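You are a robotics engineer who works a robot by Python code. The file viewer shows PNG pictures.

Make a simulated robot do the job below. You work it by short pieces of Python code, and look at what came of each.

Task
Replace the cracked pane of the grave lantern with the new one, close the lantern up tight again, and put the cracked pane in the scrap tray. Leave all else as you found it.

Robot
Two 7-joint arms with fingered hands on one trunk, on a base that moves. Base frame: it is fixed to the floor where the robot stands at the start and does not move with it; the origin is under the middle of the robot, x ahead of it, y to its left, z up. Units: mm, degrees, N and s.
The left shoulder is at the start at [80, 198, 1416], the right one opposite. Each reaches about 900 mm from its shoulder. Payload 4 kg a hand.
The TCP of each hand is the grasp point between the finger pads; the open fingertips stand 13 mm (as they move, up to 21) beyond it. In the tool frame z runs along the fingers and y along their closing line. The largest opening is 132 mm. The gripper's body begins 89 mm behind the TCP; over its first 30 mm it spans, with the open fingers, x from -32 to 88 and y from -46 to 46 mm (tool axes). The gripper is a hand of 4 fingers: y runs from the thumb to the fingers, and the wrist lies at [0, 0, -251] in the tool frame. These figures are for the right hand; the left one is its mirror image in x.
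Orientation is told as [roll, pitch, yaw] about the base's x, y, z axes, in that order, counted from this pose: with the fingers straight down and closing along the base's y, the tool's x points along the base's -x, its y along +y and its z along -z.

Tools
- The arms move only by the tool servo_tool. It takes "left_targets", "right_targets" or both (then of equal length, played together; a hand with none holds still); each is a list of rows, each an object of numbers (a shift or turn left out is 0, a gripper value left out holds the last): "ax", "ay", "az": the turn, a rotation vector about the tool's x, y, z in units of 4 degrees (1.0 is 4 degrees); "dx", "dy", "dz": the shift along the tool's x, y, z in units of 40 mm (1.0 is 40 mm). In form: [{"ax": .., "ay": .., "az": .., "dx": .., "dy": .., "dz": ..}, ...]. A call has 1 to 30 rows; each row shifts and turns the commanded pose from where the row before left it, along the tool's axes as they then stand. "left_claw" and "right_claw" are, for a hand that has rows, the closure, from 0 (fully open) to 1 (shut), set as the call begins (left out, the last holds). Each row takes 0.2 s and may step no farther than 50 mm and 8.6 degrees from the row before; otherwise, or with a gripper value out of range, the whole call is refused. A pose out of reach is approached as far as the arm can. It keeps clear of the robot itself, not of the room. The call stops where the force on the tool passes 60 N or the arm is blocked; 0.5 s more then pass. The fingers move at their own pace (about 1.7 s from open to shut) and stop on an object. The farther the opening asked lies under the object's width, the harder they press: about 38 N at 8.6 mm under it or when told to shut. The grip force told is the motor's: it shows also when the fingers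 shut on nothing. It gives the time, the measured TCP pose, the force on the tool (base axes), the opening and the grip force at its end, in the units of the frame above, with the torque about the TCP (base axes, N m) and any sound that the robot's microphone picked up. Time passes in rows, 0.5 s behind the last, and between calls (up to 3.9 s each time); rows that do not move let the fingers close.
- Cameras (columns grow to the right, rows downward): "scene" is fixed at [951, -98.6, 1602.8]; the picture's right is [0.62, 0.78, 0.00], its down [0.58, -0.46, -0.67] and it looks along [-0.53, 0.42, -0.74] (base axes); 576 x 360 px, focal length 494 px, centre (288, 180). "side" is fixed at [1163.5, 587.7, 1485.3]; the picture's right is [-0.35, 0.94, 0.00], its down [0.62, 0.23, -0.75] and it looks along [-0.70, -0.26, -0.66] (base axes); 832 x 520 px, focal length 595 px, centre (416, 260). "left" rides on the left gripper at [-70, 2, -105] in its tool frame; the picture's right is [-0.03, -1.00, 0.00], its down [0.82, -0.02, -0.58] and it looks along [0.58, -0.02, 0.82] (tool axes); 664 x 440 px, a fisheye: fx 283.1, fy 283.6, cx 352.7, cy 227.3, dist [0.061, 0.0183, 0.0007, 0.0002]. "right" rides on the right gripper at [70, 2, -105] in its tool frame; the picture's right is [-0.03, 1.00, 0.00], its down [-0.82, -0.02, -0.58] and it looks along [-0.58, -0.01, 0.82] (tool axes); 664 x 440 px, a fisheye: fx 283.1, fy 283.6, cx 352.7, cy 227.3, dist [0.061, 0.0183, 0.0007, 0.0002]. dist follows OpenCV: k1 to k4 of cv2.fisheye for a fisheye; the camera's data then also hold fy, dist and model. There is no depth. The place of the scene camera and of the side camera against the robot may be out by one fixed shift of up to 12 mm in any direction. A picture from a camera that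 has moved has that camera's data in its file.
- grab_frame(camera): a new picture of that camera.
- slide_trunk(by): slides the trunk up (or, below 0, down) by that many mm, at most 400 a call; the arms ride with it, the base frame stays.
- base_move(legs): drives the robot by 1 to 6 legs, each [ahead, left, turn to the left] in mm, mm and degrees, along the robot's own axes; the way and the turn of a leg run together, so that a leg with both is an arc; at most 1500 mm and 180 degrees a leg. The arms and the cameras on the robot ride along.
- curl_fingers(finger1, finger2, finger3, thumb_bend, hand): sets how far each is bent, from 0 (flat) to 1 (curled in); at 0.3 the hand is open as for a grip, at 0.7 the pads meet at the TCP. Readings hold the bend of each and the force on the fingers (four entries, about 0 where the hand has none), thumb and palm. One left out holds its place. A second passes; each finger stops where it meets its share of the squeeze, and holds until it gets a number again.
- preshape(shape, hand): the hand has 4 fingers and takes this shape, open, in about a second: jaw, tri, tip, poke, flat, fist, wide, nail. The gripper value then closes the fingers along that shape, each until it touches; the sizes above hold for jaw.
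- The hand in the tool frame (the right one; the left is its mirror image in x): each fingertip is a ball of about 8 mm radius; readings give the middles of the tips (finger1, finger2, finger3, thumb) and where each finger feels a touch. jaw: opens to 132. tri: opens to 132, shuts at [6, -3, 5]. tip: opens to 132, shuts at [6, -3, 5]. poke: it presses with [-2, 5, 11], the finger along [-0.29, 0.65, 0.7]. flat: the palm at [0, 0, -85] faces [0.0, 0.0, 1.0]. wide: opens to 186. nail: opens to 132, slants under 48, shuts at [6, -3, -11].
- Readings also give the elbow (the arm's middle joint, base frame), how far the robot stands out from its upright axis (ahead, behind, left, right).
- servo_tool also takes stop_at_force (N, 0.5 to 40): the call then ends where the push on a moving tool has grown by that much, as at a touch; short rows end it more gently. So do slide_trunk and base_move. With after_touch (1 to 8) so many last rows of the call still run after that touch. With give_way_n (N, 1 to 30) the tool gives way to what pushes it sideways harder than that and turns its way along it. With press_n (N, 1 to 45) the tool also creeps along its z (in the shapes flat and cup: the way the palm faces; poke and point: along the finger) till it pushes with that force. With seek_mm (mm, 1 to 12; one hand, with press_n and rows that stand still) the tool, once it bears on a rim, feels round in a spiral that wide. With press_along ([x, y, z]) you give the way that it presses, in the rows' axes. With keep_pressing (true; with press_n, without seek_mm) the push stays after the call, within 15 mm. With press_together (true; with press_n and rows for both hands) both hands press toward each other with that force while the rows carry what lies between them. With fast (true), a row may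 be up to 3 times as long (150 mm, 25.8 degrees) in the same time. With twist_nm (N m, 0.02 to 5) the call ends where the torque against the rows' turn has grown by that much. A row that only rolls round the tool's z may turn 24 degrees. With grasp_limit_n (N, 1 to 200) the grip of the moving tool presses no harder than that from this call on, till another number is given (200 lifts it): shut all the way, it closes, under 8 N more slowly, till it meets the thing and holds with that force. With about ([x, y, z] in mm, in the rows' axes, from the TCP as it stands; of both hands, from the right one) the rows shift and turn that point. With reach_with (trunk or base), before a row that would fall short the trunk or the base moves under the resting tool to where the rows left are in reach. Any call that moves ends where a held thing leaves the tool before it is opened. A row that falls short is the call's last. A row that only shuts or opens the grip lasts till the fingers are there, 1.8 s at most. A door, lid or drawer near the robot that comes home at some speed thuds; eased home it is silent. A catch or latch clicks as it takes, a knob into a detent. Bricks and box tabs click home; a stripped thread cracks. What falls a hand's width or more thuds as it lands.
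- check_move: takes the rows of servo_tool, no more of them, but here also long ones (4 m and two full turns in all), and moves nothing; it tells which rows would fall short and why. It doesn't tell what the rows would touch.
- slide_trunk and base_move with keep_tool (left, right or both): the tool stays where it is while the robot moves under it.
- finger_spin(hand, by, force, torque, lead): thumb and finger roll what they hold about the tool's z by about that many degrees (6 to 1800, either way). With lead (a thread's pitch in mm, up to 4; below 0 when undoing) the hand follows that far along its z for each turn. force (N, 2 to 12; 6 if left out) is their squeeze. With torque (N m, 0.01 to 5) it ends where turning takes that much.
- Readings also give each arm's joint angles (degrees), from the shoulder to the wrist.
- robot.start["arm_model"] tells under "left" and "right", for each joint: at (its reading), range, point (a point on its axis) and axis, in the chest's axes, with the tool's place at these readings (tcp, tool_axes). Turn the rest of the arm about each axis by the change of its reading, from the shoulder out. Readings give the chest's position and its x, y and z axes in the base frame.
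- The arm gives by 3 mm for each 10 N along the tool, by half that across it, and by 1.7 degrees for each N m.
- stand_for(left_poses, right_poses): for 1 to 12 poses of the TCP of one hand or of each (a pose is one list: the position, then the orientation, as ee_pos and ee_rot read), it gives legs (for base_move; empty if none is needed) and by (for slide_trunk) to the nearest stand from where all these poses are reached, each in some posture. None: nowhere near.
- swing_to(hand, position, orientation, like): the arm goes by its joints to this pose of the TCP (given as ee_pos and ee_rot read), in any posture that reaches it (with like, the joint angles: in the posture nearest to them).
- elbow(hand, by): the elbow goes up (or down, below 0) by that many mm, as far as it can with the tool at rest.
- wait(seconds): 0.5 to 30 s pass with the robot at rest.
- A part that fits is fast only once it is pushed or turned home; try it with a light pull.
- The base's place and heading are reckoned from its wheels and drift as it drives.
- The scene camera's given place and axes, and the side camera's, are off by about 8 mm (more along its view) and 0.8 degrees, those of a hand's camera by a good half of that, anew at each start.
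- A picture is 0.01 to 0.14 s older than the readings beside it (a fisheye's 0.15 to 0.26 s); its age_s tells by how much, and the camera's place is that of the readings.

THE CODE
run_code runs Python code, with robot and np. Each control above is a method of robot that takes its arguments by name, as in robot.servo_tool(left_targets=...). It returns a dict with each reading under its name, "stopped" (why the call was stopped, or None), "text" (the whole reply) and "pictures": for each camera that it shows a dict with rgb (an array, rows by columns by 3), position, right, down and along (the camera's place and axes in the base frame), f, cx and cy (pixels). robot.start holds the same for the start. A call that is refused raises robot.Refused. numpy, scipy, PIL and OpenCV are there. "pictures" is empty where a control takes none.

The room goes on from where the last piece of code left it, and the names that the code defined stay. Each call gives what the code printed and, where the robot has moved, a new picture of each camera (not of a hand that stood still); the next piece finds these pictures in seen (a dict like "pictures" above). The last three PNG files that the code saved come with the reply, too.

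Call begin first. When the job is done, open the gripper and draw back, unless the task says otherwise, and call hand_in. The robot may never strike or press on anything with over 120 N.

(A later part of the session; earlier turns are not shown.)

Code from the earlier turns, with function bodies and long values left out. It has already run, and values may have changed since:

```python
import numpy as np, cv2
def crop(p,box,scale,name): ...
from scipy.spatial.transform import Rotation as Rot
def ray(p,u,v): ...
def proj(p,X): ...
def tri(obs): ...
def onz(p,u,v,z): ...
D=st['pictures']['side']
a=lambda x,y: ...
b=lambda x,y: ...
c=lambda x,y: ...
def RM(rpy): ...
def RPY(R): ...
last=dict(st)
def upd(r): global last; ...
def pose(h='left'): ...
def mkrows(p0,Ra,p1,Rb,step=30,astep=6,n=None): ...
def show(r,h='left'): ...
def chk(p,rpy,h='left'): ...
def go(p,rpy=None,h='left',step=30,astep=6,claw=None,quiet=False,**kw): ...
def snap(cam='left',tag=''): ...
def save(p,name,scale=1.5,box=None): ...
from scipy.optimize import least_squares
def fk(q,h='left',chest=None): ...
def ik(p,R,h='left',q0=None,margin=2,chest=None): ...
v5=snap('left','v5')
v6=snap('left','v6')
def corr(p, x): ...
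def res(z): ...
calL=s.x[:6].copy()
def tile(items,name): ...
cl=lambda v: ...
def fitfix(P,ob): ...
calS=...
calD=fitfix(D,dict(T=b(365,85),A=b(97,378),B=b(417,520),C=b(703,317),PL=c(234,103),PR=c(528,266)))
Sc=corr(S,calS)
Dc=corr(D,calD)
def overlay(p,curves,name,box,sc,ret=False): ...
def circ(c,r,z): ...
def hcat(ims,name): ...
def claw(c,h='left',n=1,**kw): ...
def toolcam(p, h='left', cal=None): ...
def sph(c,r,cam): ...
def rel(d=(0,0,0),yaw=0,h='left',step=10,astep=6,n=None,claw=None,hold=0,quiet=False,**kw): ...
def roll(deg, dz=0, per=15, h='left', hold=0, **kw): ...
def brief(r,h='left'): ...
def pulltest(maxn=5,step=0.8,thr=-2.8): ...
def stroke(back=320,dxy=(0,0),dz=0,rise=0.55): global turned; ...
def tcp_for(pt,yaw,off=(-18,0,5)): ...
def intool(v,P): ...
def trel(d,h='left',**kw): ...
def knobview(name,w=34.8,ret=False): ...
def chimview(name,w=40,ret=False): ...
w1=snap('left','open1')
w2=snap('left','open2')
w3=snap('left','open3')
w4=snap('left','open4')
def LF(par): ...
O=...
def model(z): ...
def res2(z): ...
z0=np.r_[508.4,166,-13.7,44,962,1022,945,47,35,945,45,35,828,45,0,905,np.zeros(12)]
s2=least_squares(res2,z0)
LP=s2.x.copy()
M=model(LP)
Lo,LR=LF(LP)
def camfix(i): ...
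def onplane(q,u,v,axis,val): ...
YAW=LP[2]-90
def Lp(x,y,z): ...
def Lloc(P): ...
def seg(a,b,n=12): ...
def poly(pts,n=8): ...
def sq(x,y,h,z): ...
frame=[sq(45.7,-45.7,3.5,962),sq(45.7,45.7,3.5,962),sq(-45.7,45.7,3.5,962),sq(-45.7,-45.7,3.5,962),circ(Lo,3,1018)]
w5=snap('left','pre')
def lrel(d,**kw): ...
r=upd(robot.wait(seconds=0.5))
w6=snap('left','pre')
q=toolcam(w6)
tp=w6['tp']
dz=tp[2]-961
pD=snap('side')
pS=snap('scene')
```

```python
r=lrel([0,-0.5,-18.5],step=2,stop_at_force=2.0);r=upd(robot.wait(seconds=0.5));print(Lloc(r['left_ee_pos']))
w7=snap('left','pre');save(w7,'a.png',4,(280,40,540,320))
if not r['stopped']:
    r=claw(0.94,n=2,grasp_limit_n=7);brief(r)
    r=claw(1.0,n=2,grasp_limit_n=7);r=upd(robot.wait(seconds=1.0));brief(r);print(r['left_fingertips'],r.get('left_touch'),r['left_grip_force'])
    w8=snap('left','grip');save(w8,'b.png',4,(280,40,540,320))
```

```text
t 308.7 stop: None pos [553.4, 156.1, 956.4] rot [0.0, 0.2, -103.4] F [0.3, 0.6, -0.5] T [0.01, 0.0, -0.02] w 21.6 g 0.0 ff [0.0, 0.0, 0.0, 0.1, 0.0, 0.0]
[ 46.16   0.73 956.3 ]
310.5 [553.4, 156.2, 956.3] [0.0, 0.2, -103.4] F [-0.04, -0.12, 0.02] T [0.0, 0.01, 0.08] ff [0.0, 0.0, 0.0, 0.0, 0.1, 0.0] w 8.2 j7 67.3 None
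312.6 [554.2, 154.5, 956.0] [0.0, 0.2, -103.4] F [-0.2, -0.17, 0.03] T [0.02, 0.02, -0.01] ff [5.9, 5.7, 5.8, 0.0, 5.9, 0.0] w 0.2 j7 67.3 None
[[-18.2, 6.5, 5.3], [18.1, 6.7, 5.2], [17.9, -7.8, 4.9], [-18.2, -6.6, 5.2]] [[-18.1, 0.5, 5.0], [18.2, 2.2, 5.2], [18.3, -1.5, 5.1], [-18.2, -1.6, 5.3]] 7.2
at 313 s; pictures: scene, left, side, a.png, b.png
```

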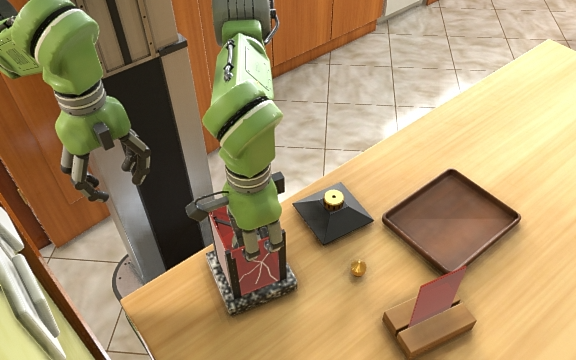

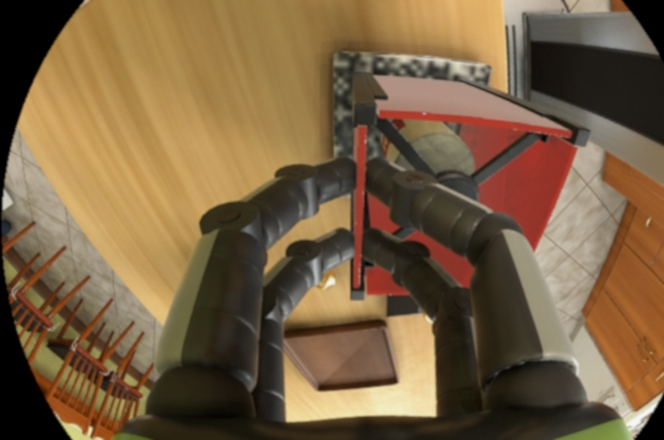

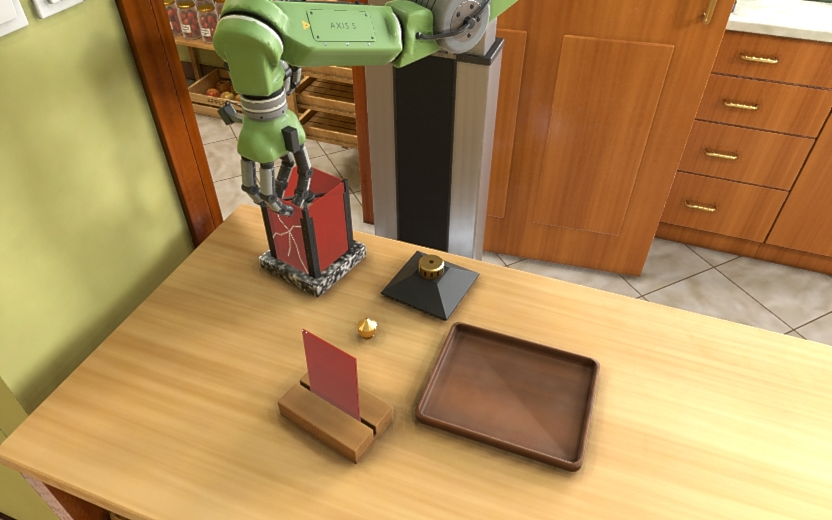

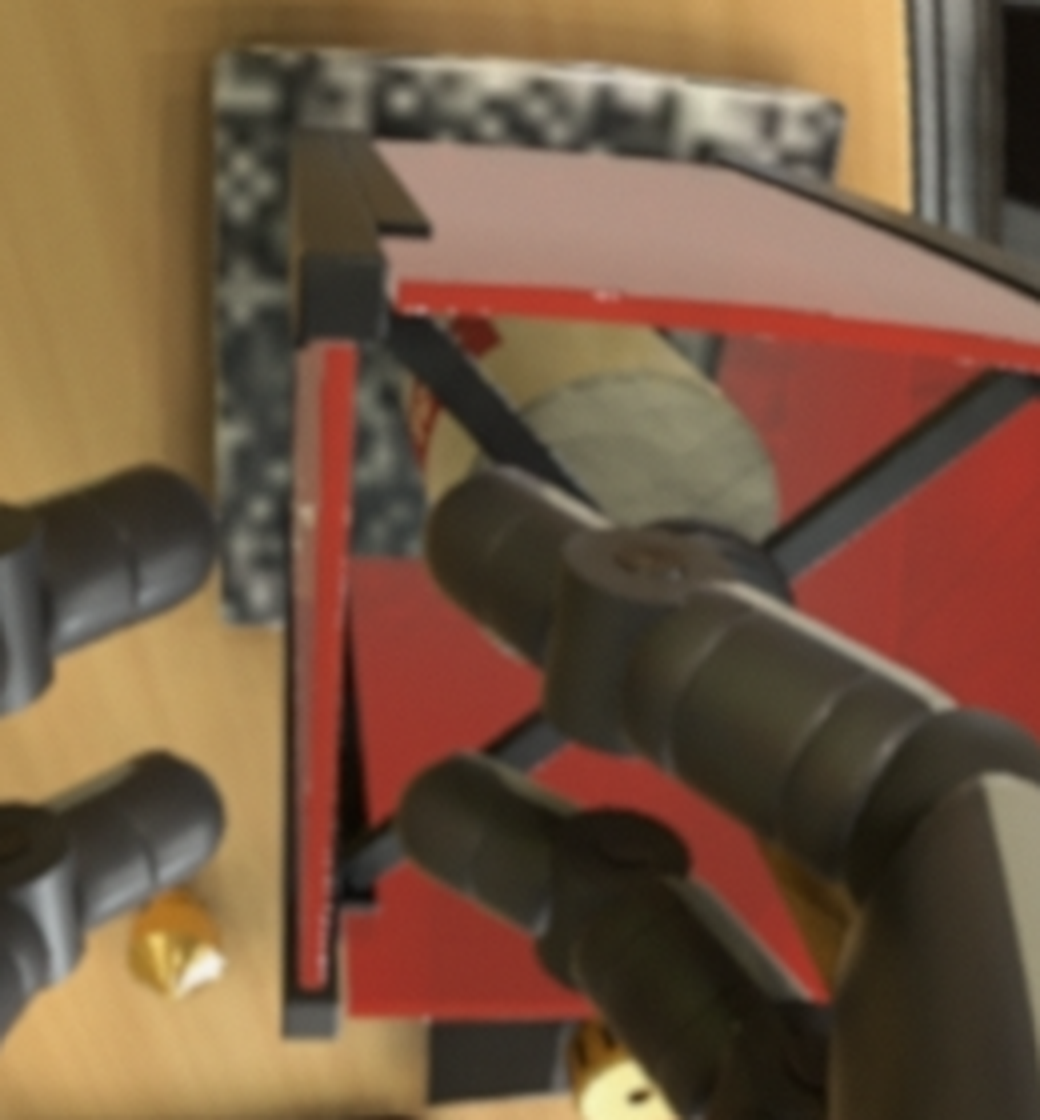

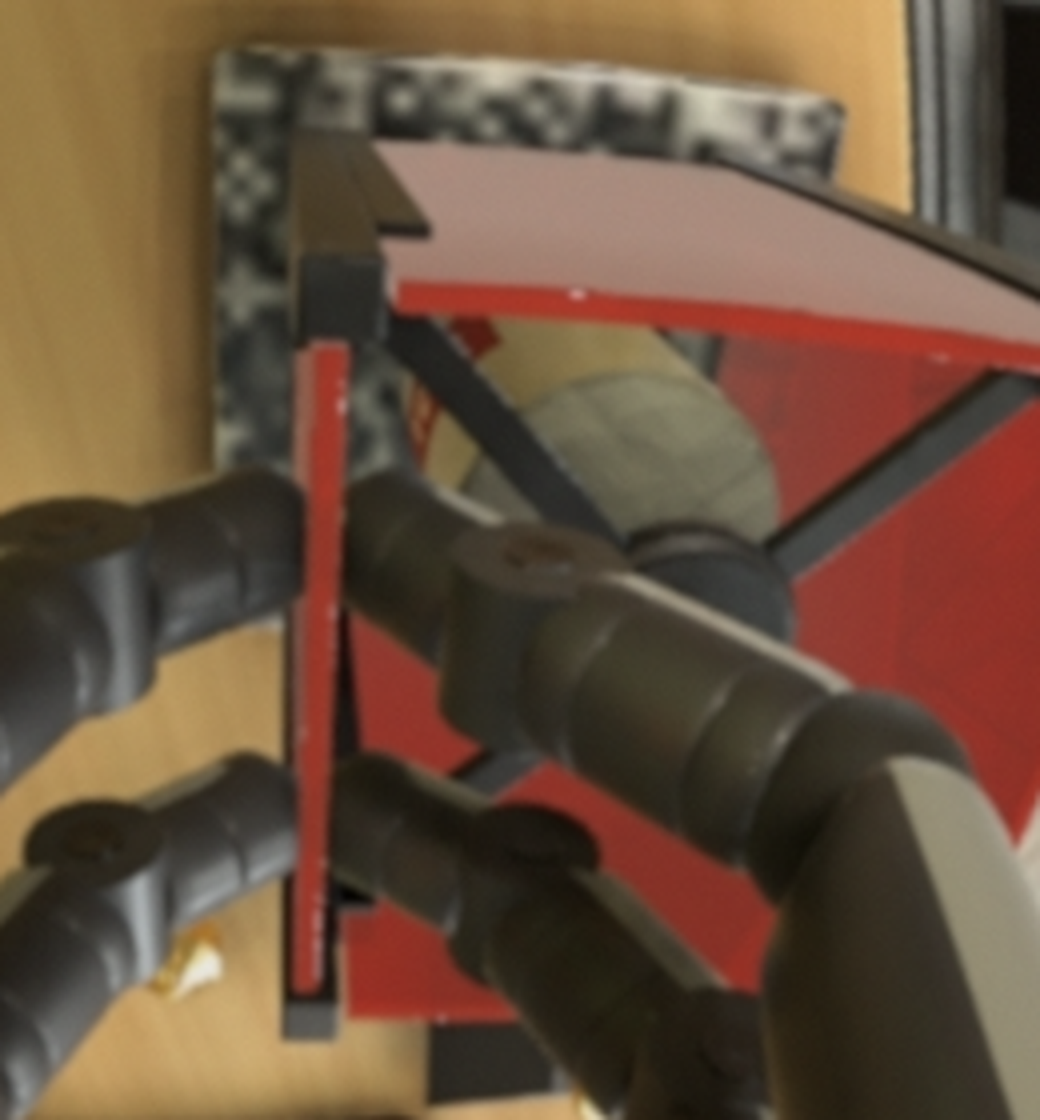

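```python
pull_log=[(0,list(last['left_ee_pos']),list(last['left_ee_rot']),w8,snap('side'),snap('scene'))];tot=0
for dzz in [5,15,20,20,20,20,10]:
    r=rel([0,0,dzz],step=3,hold=2,quiet=True,stop_at_force=3);tot+=dzz;brief(r);print('   ',Lloc(r['left_ee_pos']))
    pull_log.append((tot,r['left_ee_pos'],r['left_ee_rot'],snap('left','pull'),snap('side'),snap('scene')))
    if r['stopped']: break
save(pull_log[-1][3],'a.png',5,(300,40,480,260))
tile([(pull_log[-1][4],(215,60,365,245),5),(pull_log[-1][5],(195,150,310,290),6)],'b.png')
```

```text
313.6 [554.1, 155.0, 961.5] [0.0, 0.2, -103.4] F [-0.25, -0.32, -0.99] T [-0.03, 0.02, 0.0] ff [5.9, 5.7, 5.9, 0.0, 6.0, 0.1] w 0.2 j7 67.8 None
    [ 47.02  -0.29 961.5 ]
315.2 [552.3, 153.6, 976.2] [0.0, 0.2, -103.4] F [0.23, 0.9, -0.6] T [0.0, 0.01, -0.01] ff [5.8, 5.7, 5.9, 0.0, 5.9, 0.0] w 0.2 j7 69.7 None
    [ 45.61  -2.08 976.2 ]
317.2 [552.3, 156.2, 997.2] [0.0, 0.2, -103.4] F [0.31, 0.09, -0.5] T [0.0, 0.0, 0.04] ff [5.9, 5.8, 5.8, 0.0, 5.8, 0.1] w 0.2 j7 72.2 None
    [ 44.99   0.45 997.2 ]
319.2 [551.9, 155.3, 1017.5] [0.0, 0.2, -103.4] F [-0.11, -0.07, -0.64] T [0.0, -0.02, -0.02] ff [5.9, 5.7, 5.8, 0.1, 5.9, 0.1] w 0.2 j7 75.4 None
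    [  44.82   -0.52 1017.5 ]
321.2 [553.1, 154.8, 1038.4] [0.0, 0.2, -103.4] F [-0.09, -0.24, -0.26] T [0.0, -0.01, -0.02] ff [6.0, 5.8, 5.8, 0.1, 5.9, 0.0] w 0.2 j7 78.0 None
    [  46.1    -0.72 1038.4 ]
323.2 [552.3, 155.4, 1057.4] [0.0, 0.1, -103.4] F [-0.31, -0.06, -0.76] T [0.02, 0.0, 0.02] ff [6.1, 6.4, 6.5, 0.0, 6.0, 0.0] w 0.3 j7 80.2 None
    [  45.18   -0.33 1057.4 ]
324.6 [551.9, 156.4, 1067.0] [0.0, 0.2, -103.4] F [-0.42, -0.15, -0.74] T [-0.05, 0.02, 0.0] ff [6.1, 6.5, 6.6, 0.0, 6.0, 0.0] w 0.3 j7 81.4 None
    [  44.56    0.55 1067.  ]
at 325 s; pictures: scene, left, side, a.png, b.png
```

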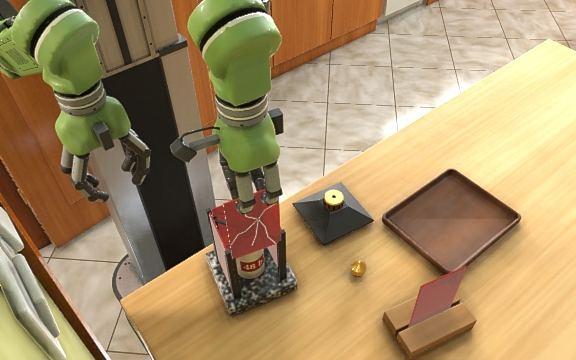

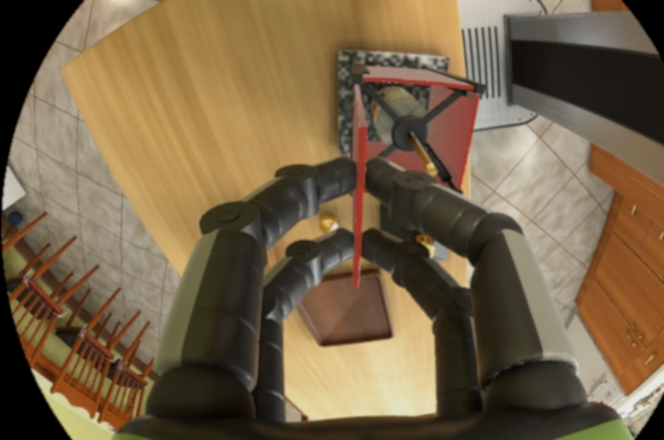

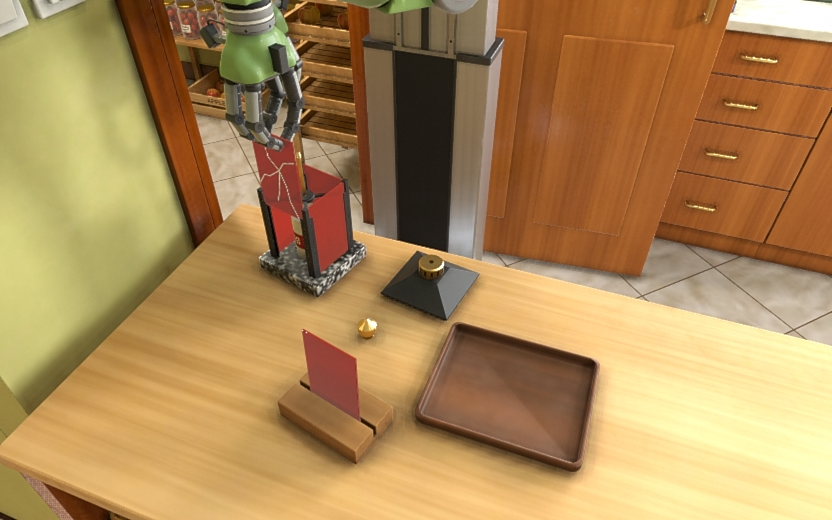

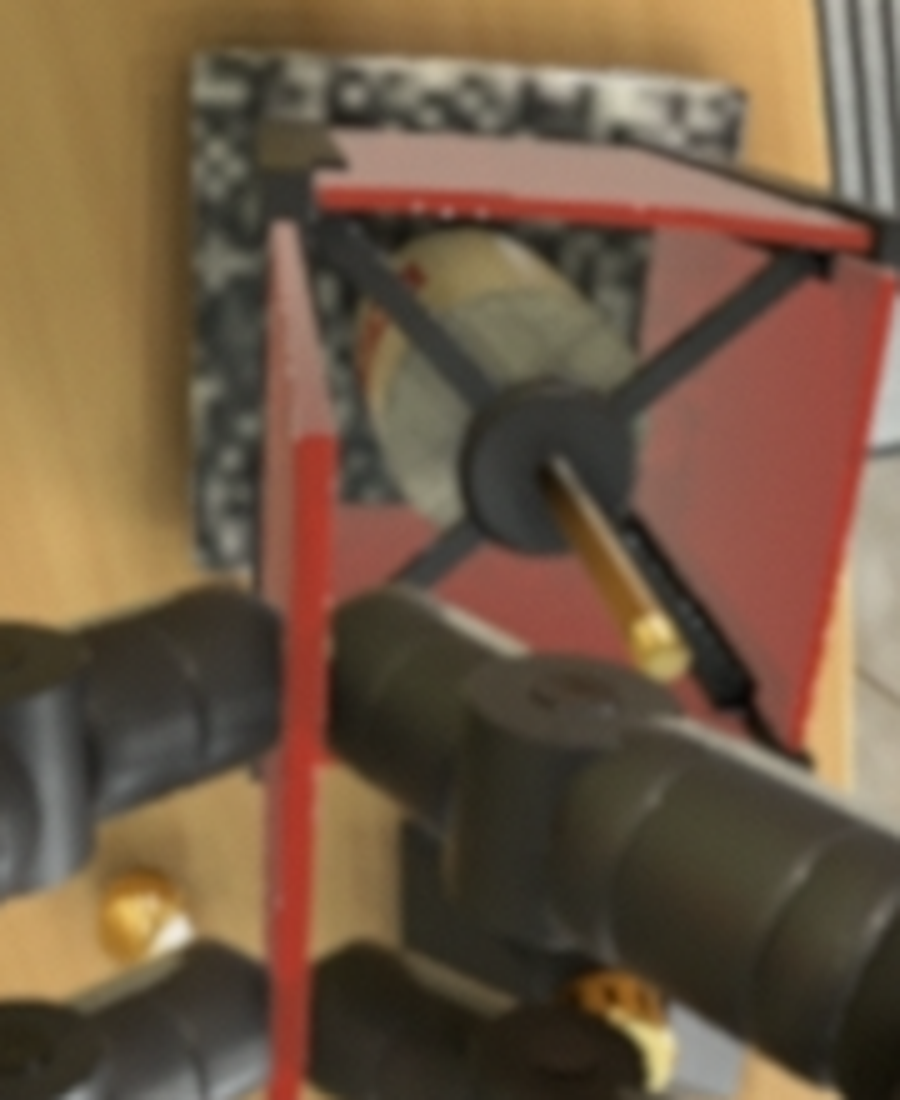

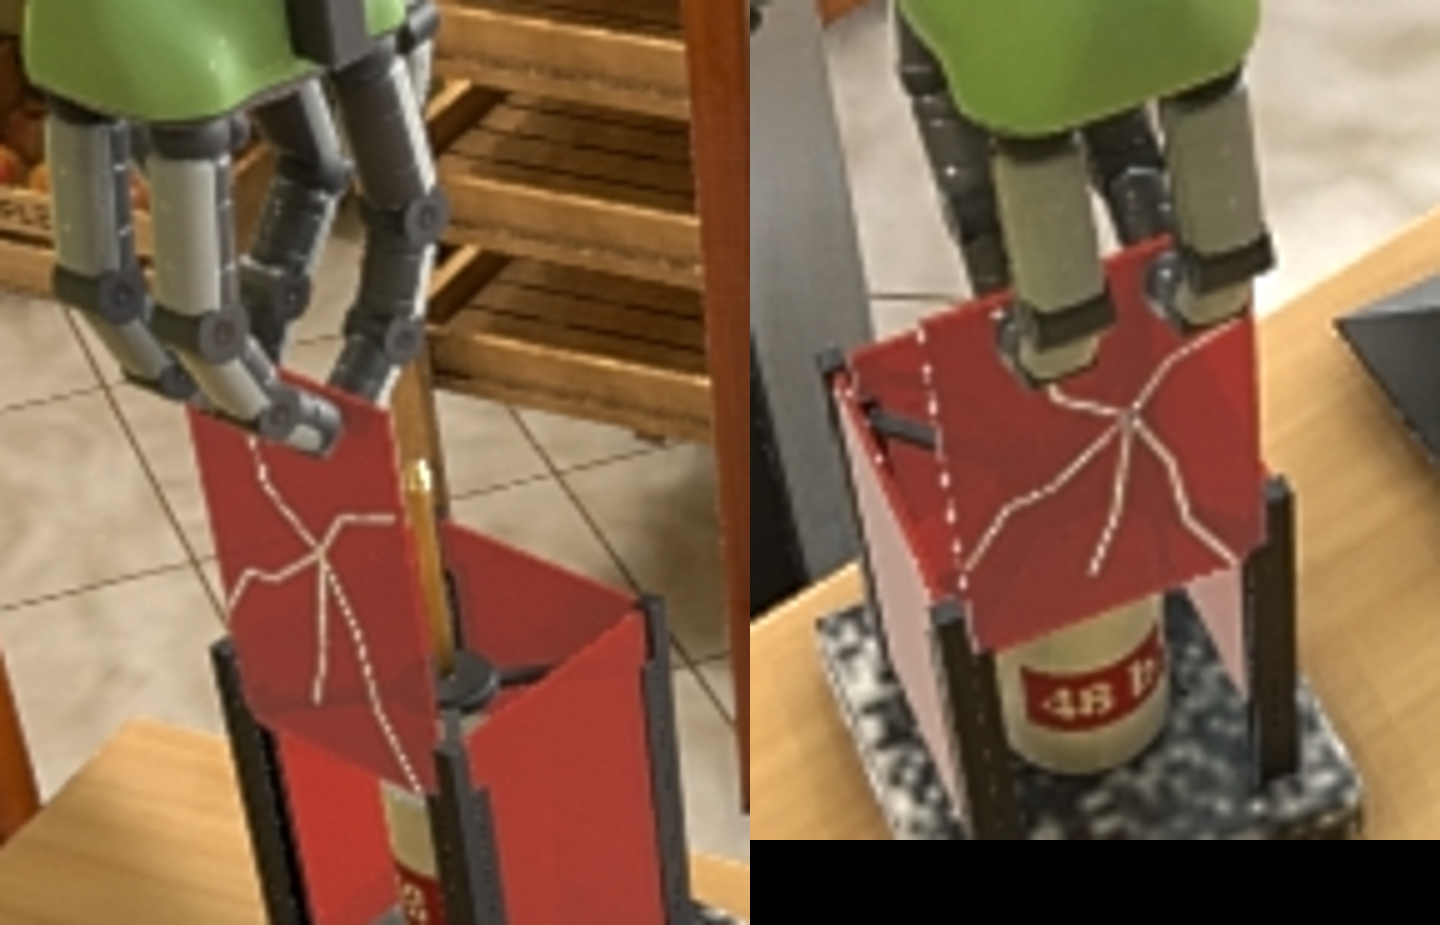

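```python
for dzz in [8,8,10,8]:
    r=rel([0,0,dzz],step=3,hold=2,quiet=True,stop_at_force=3);tot+=dzz;brief(r);print('   ',Lloc(r['left_ee_pos']))
    pull_log.append((tot,r['left_ee_pos'],r['left_ee_rot'],snap('left','pull'),snap('side'),snap('scene')))
    if r['stopped']: break
print(last['left_joint angles'],last['trunk travel left (down, up)'])
tile([(p[3],(340,55,385,140),7) for p in pull_log[-5:]],'a.png')
tile([(pull_log[-1][4],(215,60,365,245),5),(pull_log[-1][5],(195,150,310,290),6)],'b.png')
```

```text
325.8 [553.4, 154.1, 1076.2] [0.0, 0.2, -103.4] F [-0.06, -0.15, -0.43] T [0.06, -0.02, -0.01] ff [6.0, 6.5, 6.6, 0.0, 5.9, 0.1] w 0.3 j7 82.3 None
    [  46.56   -1.33 1076.2 ]
327.3 [553.7, 155.1, 1085.0] [0.0, 0.2, -103.4] F [-0.28, 0.0, -0.79] T [0.02, -0.02, 0.0] ff [5.9, 6.6, 6.5, 0.0, 5.9, 0.1] w 0.3 j7 83.2 None
    [  46.61   -0.29 1085.  ]
328.6 [554.0, 155.0, 1091.7] [0.0, 0.2, -103.4] F [-0.47, 0.13, -0.61] T [0.02, 0.03, 0.02] ff [6.0, 6.5, 6.6, 0.1, 6.0, 0.1] w 0.3 j7 86.5 None
    [  46.93   -0.32 1091.7 ]
329.8 [553.7, 154.6, 1102.3] [0.0, 0.2, -103.4] F [-0.49, 0.41, -0.69] T [-0.01, -0.01, 0.0] ff [6.0, 6.3, 6.4, 0.1, 5.9, 0.1] w 0.3 j7 87.3 None
    [  46.73   -0.78 1102.3 ]
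[-34.2, -9.5, 94.6, 30.7, 66.7, -155.9, 87.3] [-812.0, 28.0]
at 330 s; pictures: scene, left, side, a.png, b.png
```

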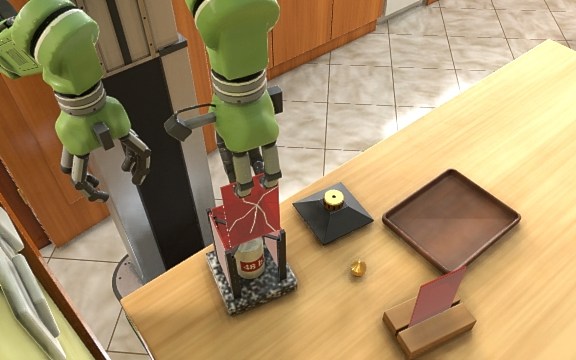

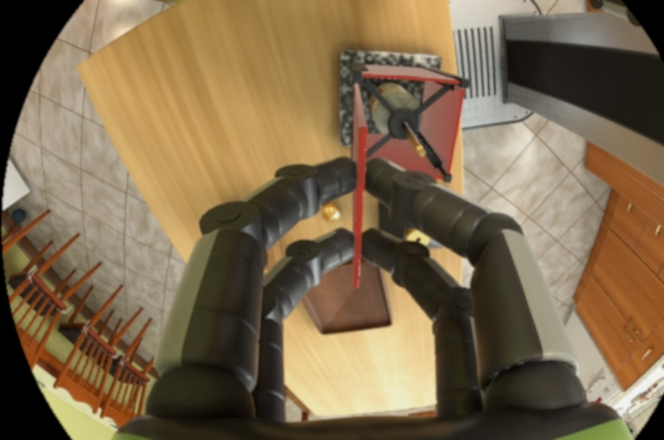

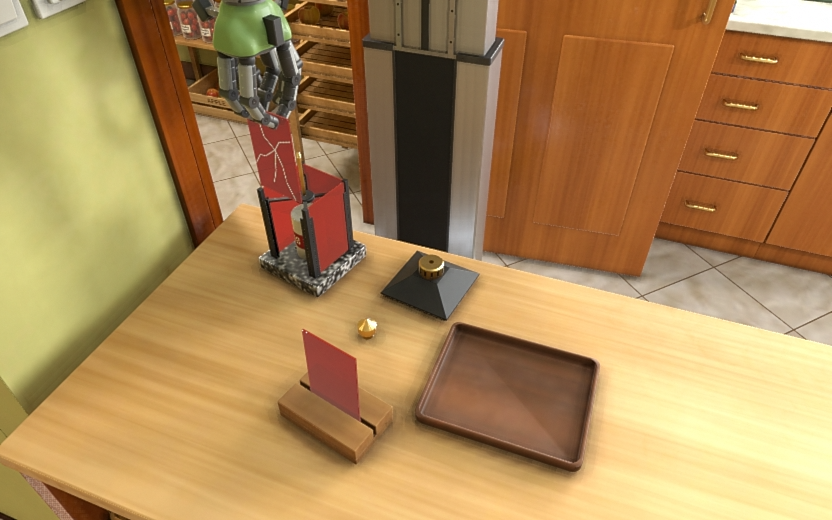

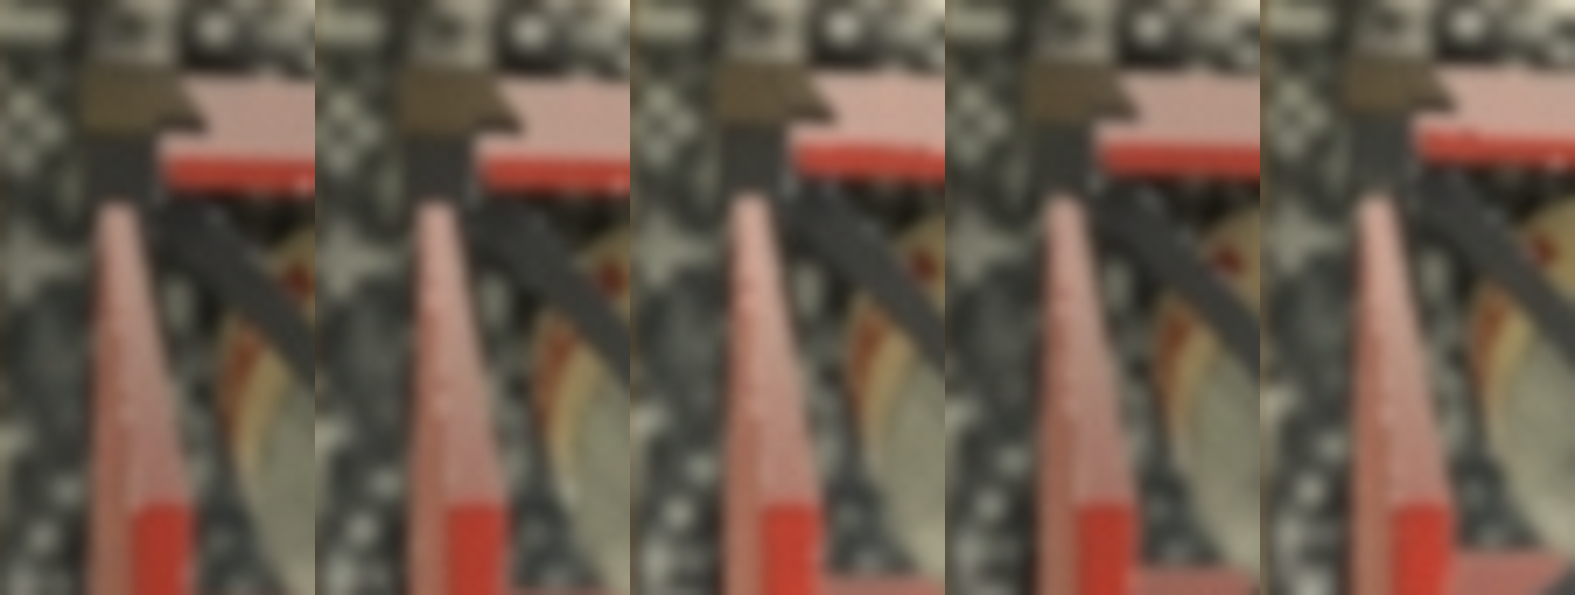

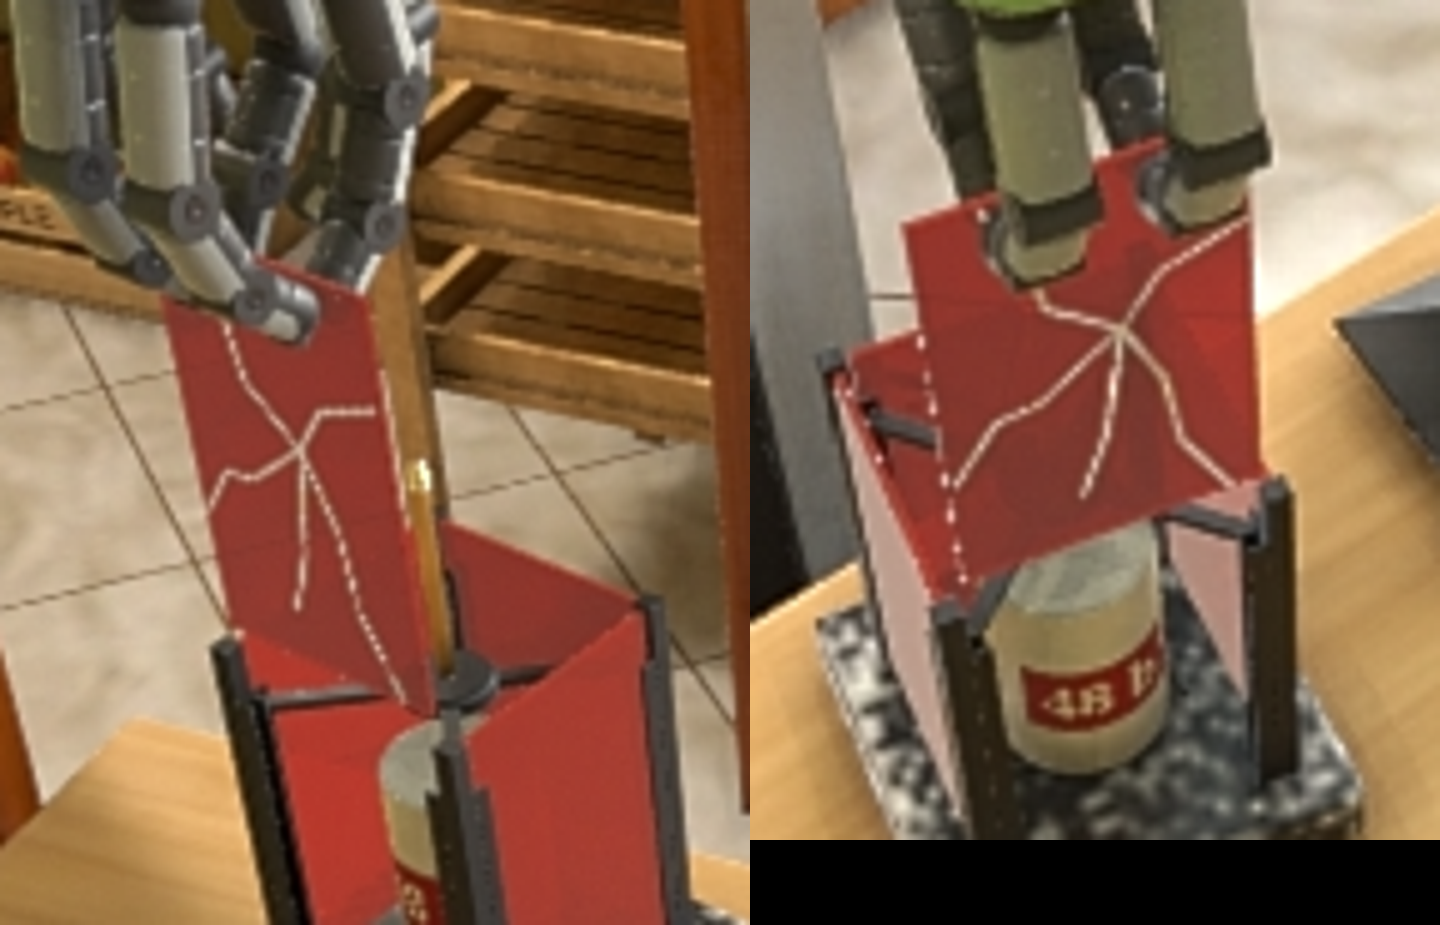

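```python
r=lrel([50,0,2],step=5,stop_at_force=3,quiet=True)
r=go([620,260,1095],[0,0,-100],step=15,quiet=True)
r=go([660,500,1040],[0,0,-90],step=20);r=upd(robot.wait(seconds=0.5))
t1=snap('left','tray');save(t1,'a.png',1.6)
print(tri([(cl(v5),752/1.5,143/1.5),(Dc,456,323),(Sc,383,218)]),tri([(cl(v5),923/1.5,131/1.5),(Dc,599,362),(Sc,451,170)]),tri([(cl(v5),898/1.5,272/1.5),(Dc,579,466),(Sc,521,217)]),tri([(cl(v5),750/1.5,297/1.5),(Dc,416,413),(cl(v6),670/1.5,195/1.5)]))
save(D,'b.png',5,(405,310,610,480))
```

```text
t 338.5 stop: None pos [661.7, 498.6, 1037.8] rot [-0.2, 0.4, -90.1] F [0.2, 0.2, -0.5] T [0.02, -0.03, 0.01] w 0.3 g 6.9 ff [5.8, 6.3, 6.3, 0.1, 5.8, 0.1]
   >> left_touch: [[-18.4, 1.1, 4.8], [17.9, 2.6, 5.3], [18.5, -0.9, 4.7], [-17.6, -2.1, 4.8]]
(array([570.69, 439.92, 817.24]), [2.4, 2.4, 3.9]) (array([571.38, 651.71, 818.98]), [0.9, 2.8, 3.6]) (array([743.14, 651.09, 821.73]), [0.8, 1.6, 2.1]) (array([740.15, 438.85, 819.49]), [0.6, 0.5, 1.1])
at 339 s; pictures: scene, left, side, a.png, b.png
```

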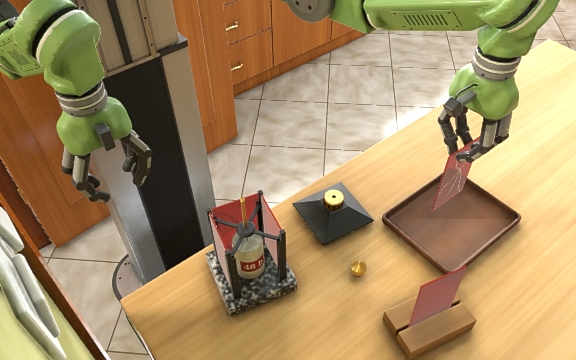

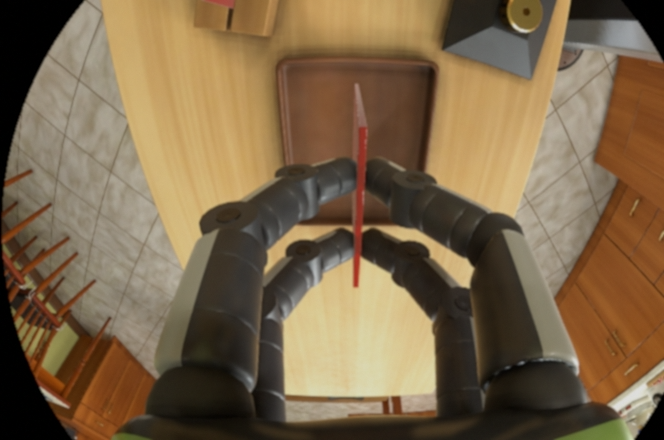

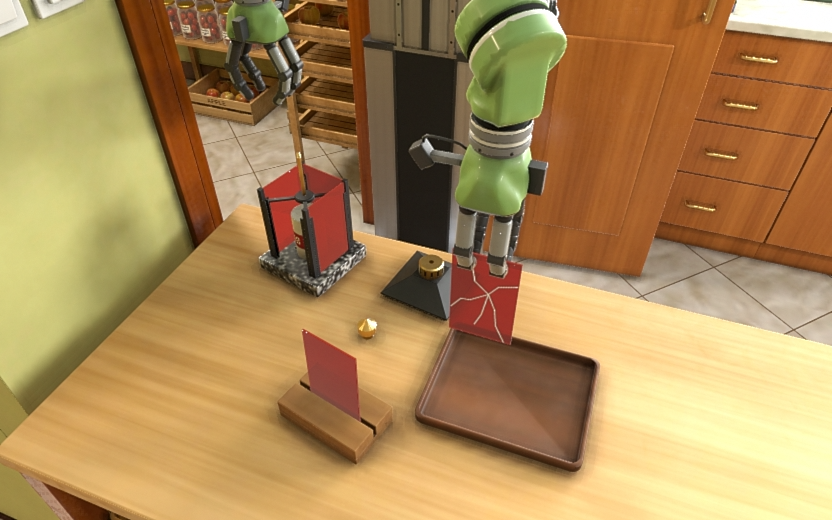

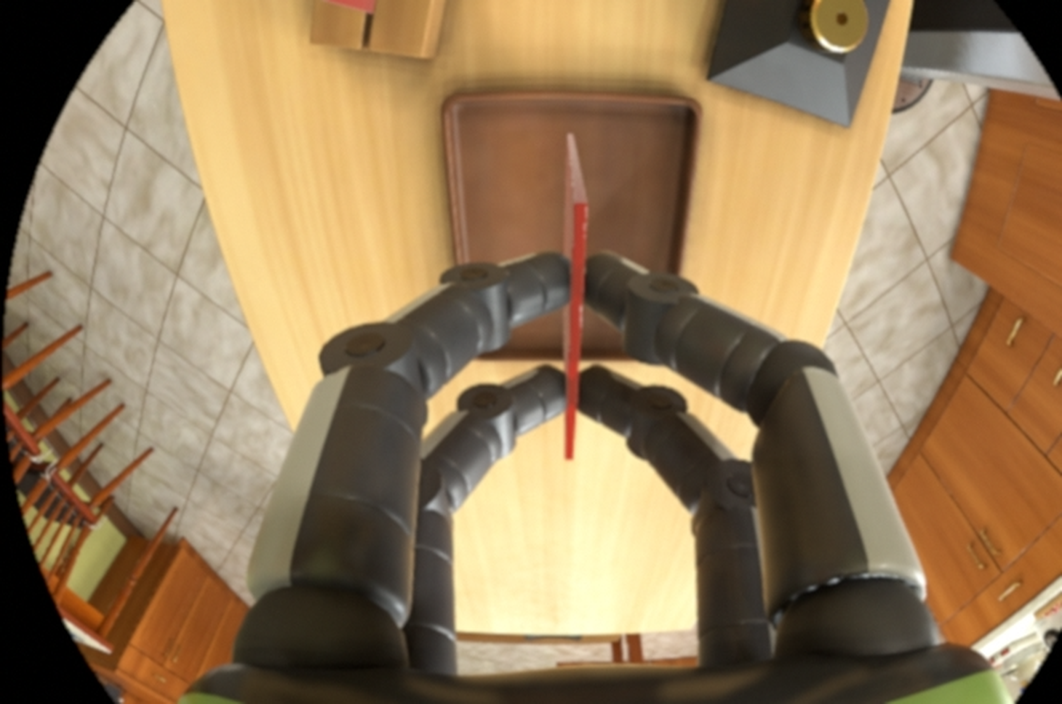

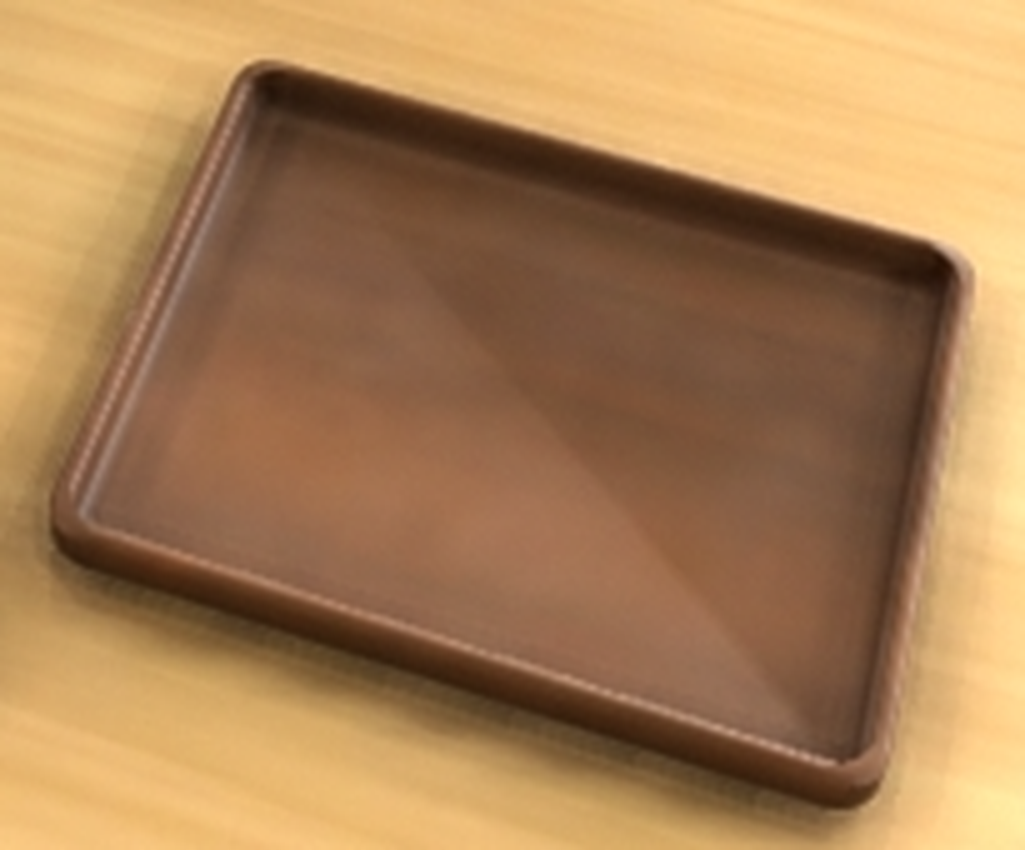

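```python
pD=corr(snap('side'),calD);pS=corr(snap('scene'),calS)
tile([(pD,(435,240,535,355),7),(pS,(420,130,490,220),9)],'a.png')
tp,tR=pose()
def ontool(q,u,v):
    o,d=ray(q,u,v);o=tR.T@(o-tp);d=tR.T@d;return o+d*(0-o[1])/d[1]
print([ontool(pD,*uv) for uv in [(449.3,328),(511,344.5),(521.5,263.5)]])
def Rt(phi,yaw=-90): return Rot.from_euler('y',-phi,degrees=True).as_matrix()@RM([0,0,yaw])
q=None
for phi,psi in [(0,0),(15,15),(30,30),(45,45),(55,55),(55,70),(55,80),(45,80),(65,75)]:
    P_=np.array([729-130*np.sin(np.radians(psi)),550,808+130*np.cos(np.radians(psi))]);q,e=ik(P_,Rt(phi),q0=q);print(phi,psi,P_,q,round(e,1),fk(q)[2][3],fk(q)[2][5])
```

```text
[array([-44.36,   0.  , 128.36]), array([ 37.32,   0.  , 127.2 ]), array([34.67,  0.  , -8.83])]
0 0 [729. 550. 938.] [  15.58   29.93   34.93   27.32   36.87 -112.57   21.01] 0.0 [ 434.33  466.35 1213.82] [ 728.95  550.04 1189.3 ]
15 15 [695.35 550.   933.57] [  18.91    2.58   46.08   53.66   38.87 -106.84   15.25] 0.0 [ 341.44  449.54 1146.46] [ 630.26  550.04 1176.29]
30 30 [664.   550.   920.58] [ 23.5  -14.79  44.59  72.61  38.3  -89.16   2.18] 0.0 [ 258.47  426.78 1107.92] [ 538.28  550.04 1138.18]
45 45 [637.08 550.   899.92] [ 29.44 -24.83  36.94  82.49  42.93 -65.95 -18.47] 0.0 [ 192.66  397.82 1089.07] [ 459.31  550.04 1077.55]
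55 55 [622.51 550.   882.56] [ 33.92 -26.47  28.96  83.96  54.69 -51.98 -39.3 ] 0.0 [ 166.56  380.1  1081.59] [ 416.59  550.02 1026.61]
55 70 [606.84 550.   852.46] [ 35.87 -25.65  25.12  81.81  58.91 -49.11 -47.36] 0.0 [ 161.82  375.31 1078.48] [400.91 550.01 996.5 ]
55 80 [600.97 550.   830.57] [ 36.65 -23.91  22.22  79.24  61.85 -46.82 -52.99] 0.0 [ 163.12  375.64 1075.67] [395.04 550.01 974.61]
45 80 [600.97 550.   830.57] [ 33.15 -24.51  28.34  79.38  46.54 -55.96 -32.56] 0.0 [ 173.91  385.46 1080.17] [ 423.2   550.03 1008.19]
65 75 [603.43 550.   841.65] [ 39.46 -21.25  14.88  79.52  82.2  -44.   -74.07] 0.0 [ 159.11  369.96 1070.71] [375.61 549.98 947.73]
at 339 s; pictures: a.png
```

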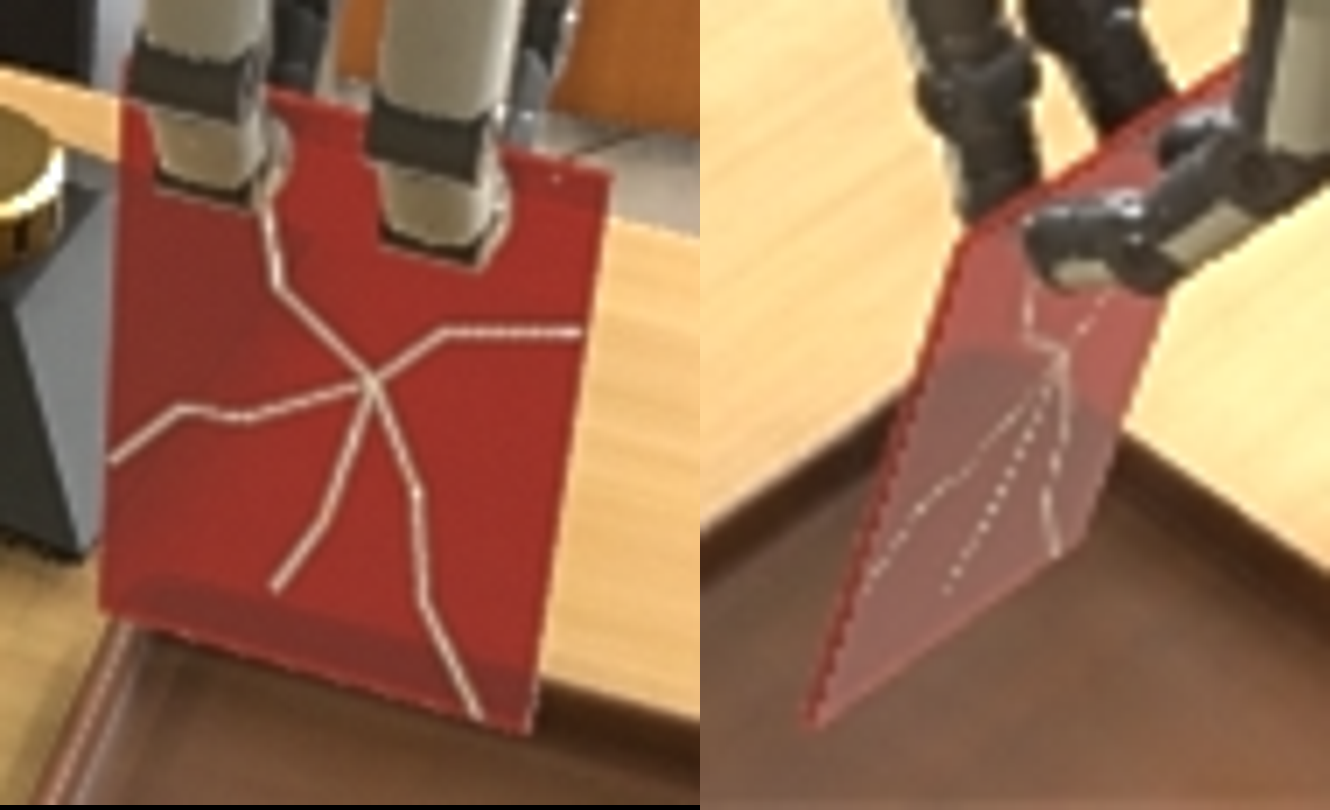

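```python
r=go([724,560,990],[0,0,-90],step=15)
r=go([725,560,955],[0,0,-90],step=8);r=upd(robot.wait(seconds=0.5))
t2=snap('left','tray');q=toolcam(t2)
overlay(q,[poly([[737,444,820],[737,646,820],[576,646,820],[576,444,820],[737,444,820]]),seg([725,519,808],[725,601,808])],'a.png',(200,0,664,330),2.4)
save(snap('scene'),'b.png',7,(420,120,560,260))
```

```text
t 341.0 stop: None pos [724.3, 561.1, 991.1] rot [-0.2, -0.8, -90.1] F [-0.6, -0.7, -1.2] T [-0.02, 0.0, -0.03] w 0.3 g 7.5 ff [5.9, 6.1, 6.2, 0.0, 5.7, 0.0]
   >> left_touch: [[-17.1, 0.8, 5.3], [17.4, 3.2, 4.1], [17.7, -1.1, 4.6], [-17.7, -2.8, 5.2]]
t 342.6 stop: None pos [724.3, 558.4, 953.1] rot [0.3, 0.0, -90.2] F [0.1, -0.2, -0.7] T [-0.02, 0.01, 0.02] w 0.2 g 7.1 ff [5.8, 5.9, 6.0, 0.1, 5.9, 0.1]
   >> left_touch: [[-17.3, 0.8, 4.8], [17.7, 1.7, 5.0], [17.7, -1.3, 5.5], [-18.3, -2.1, 5.3]]
at 343 s; pictures: scene, left, side, a.png, b.png
```

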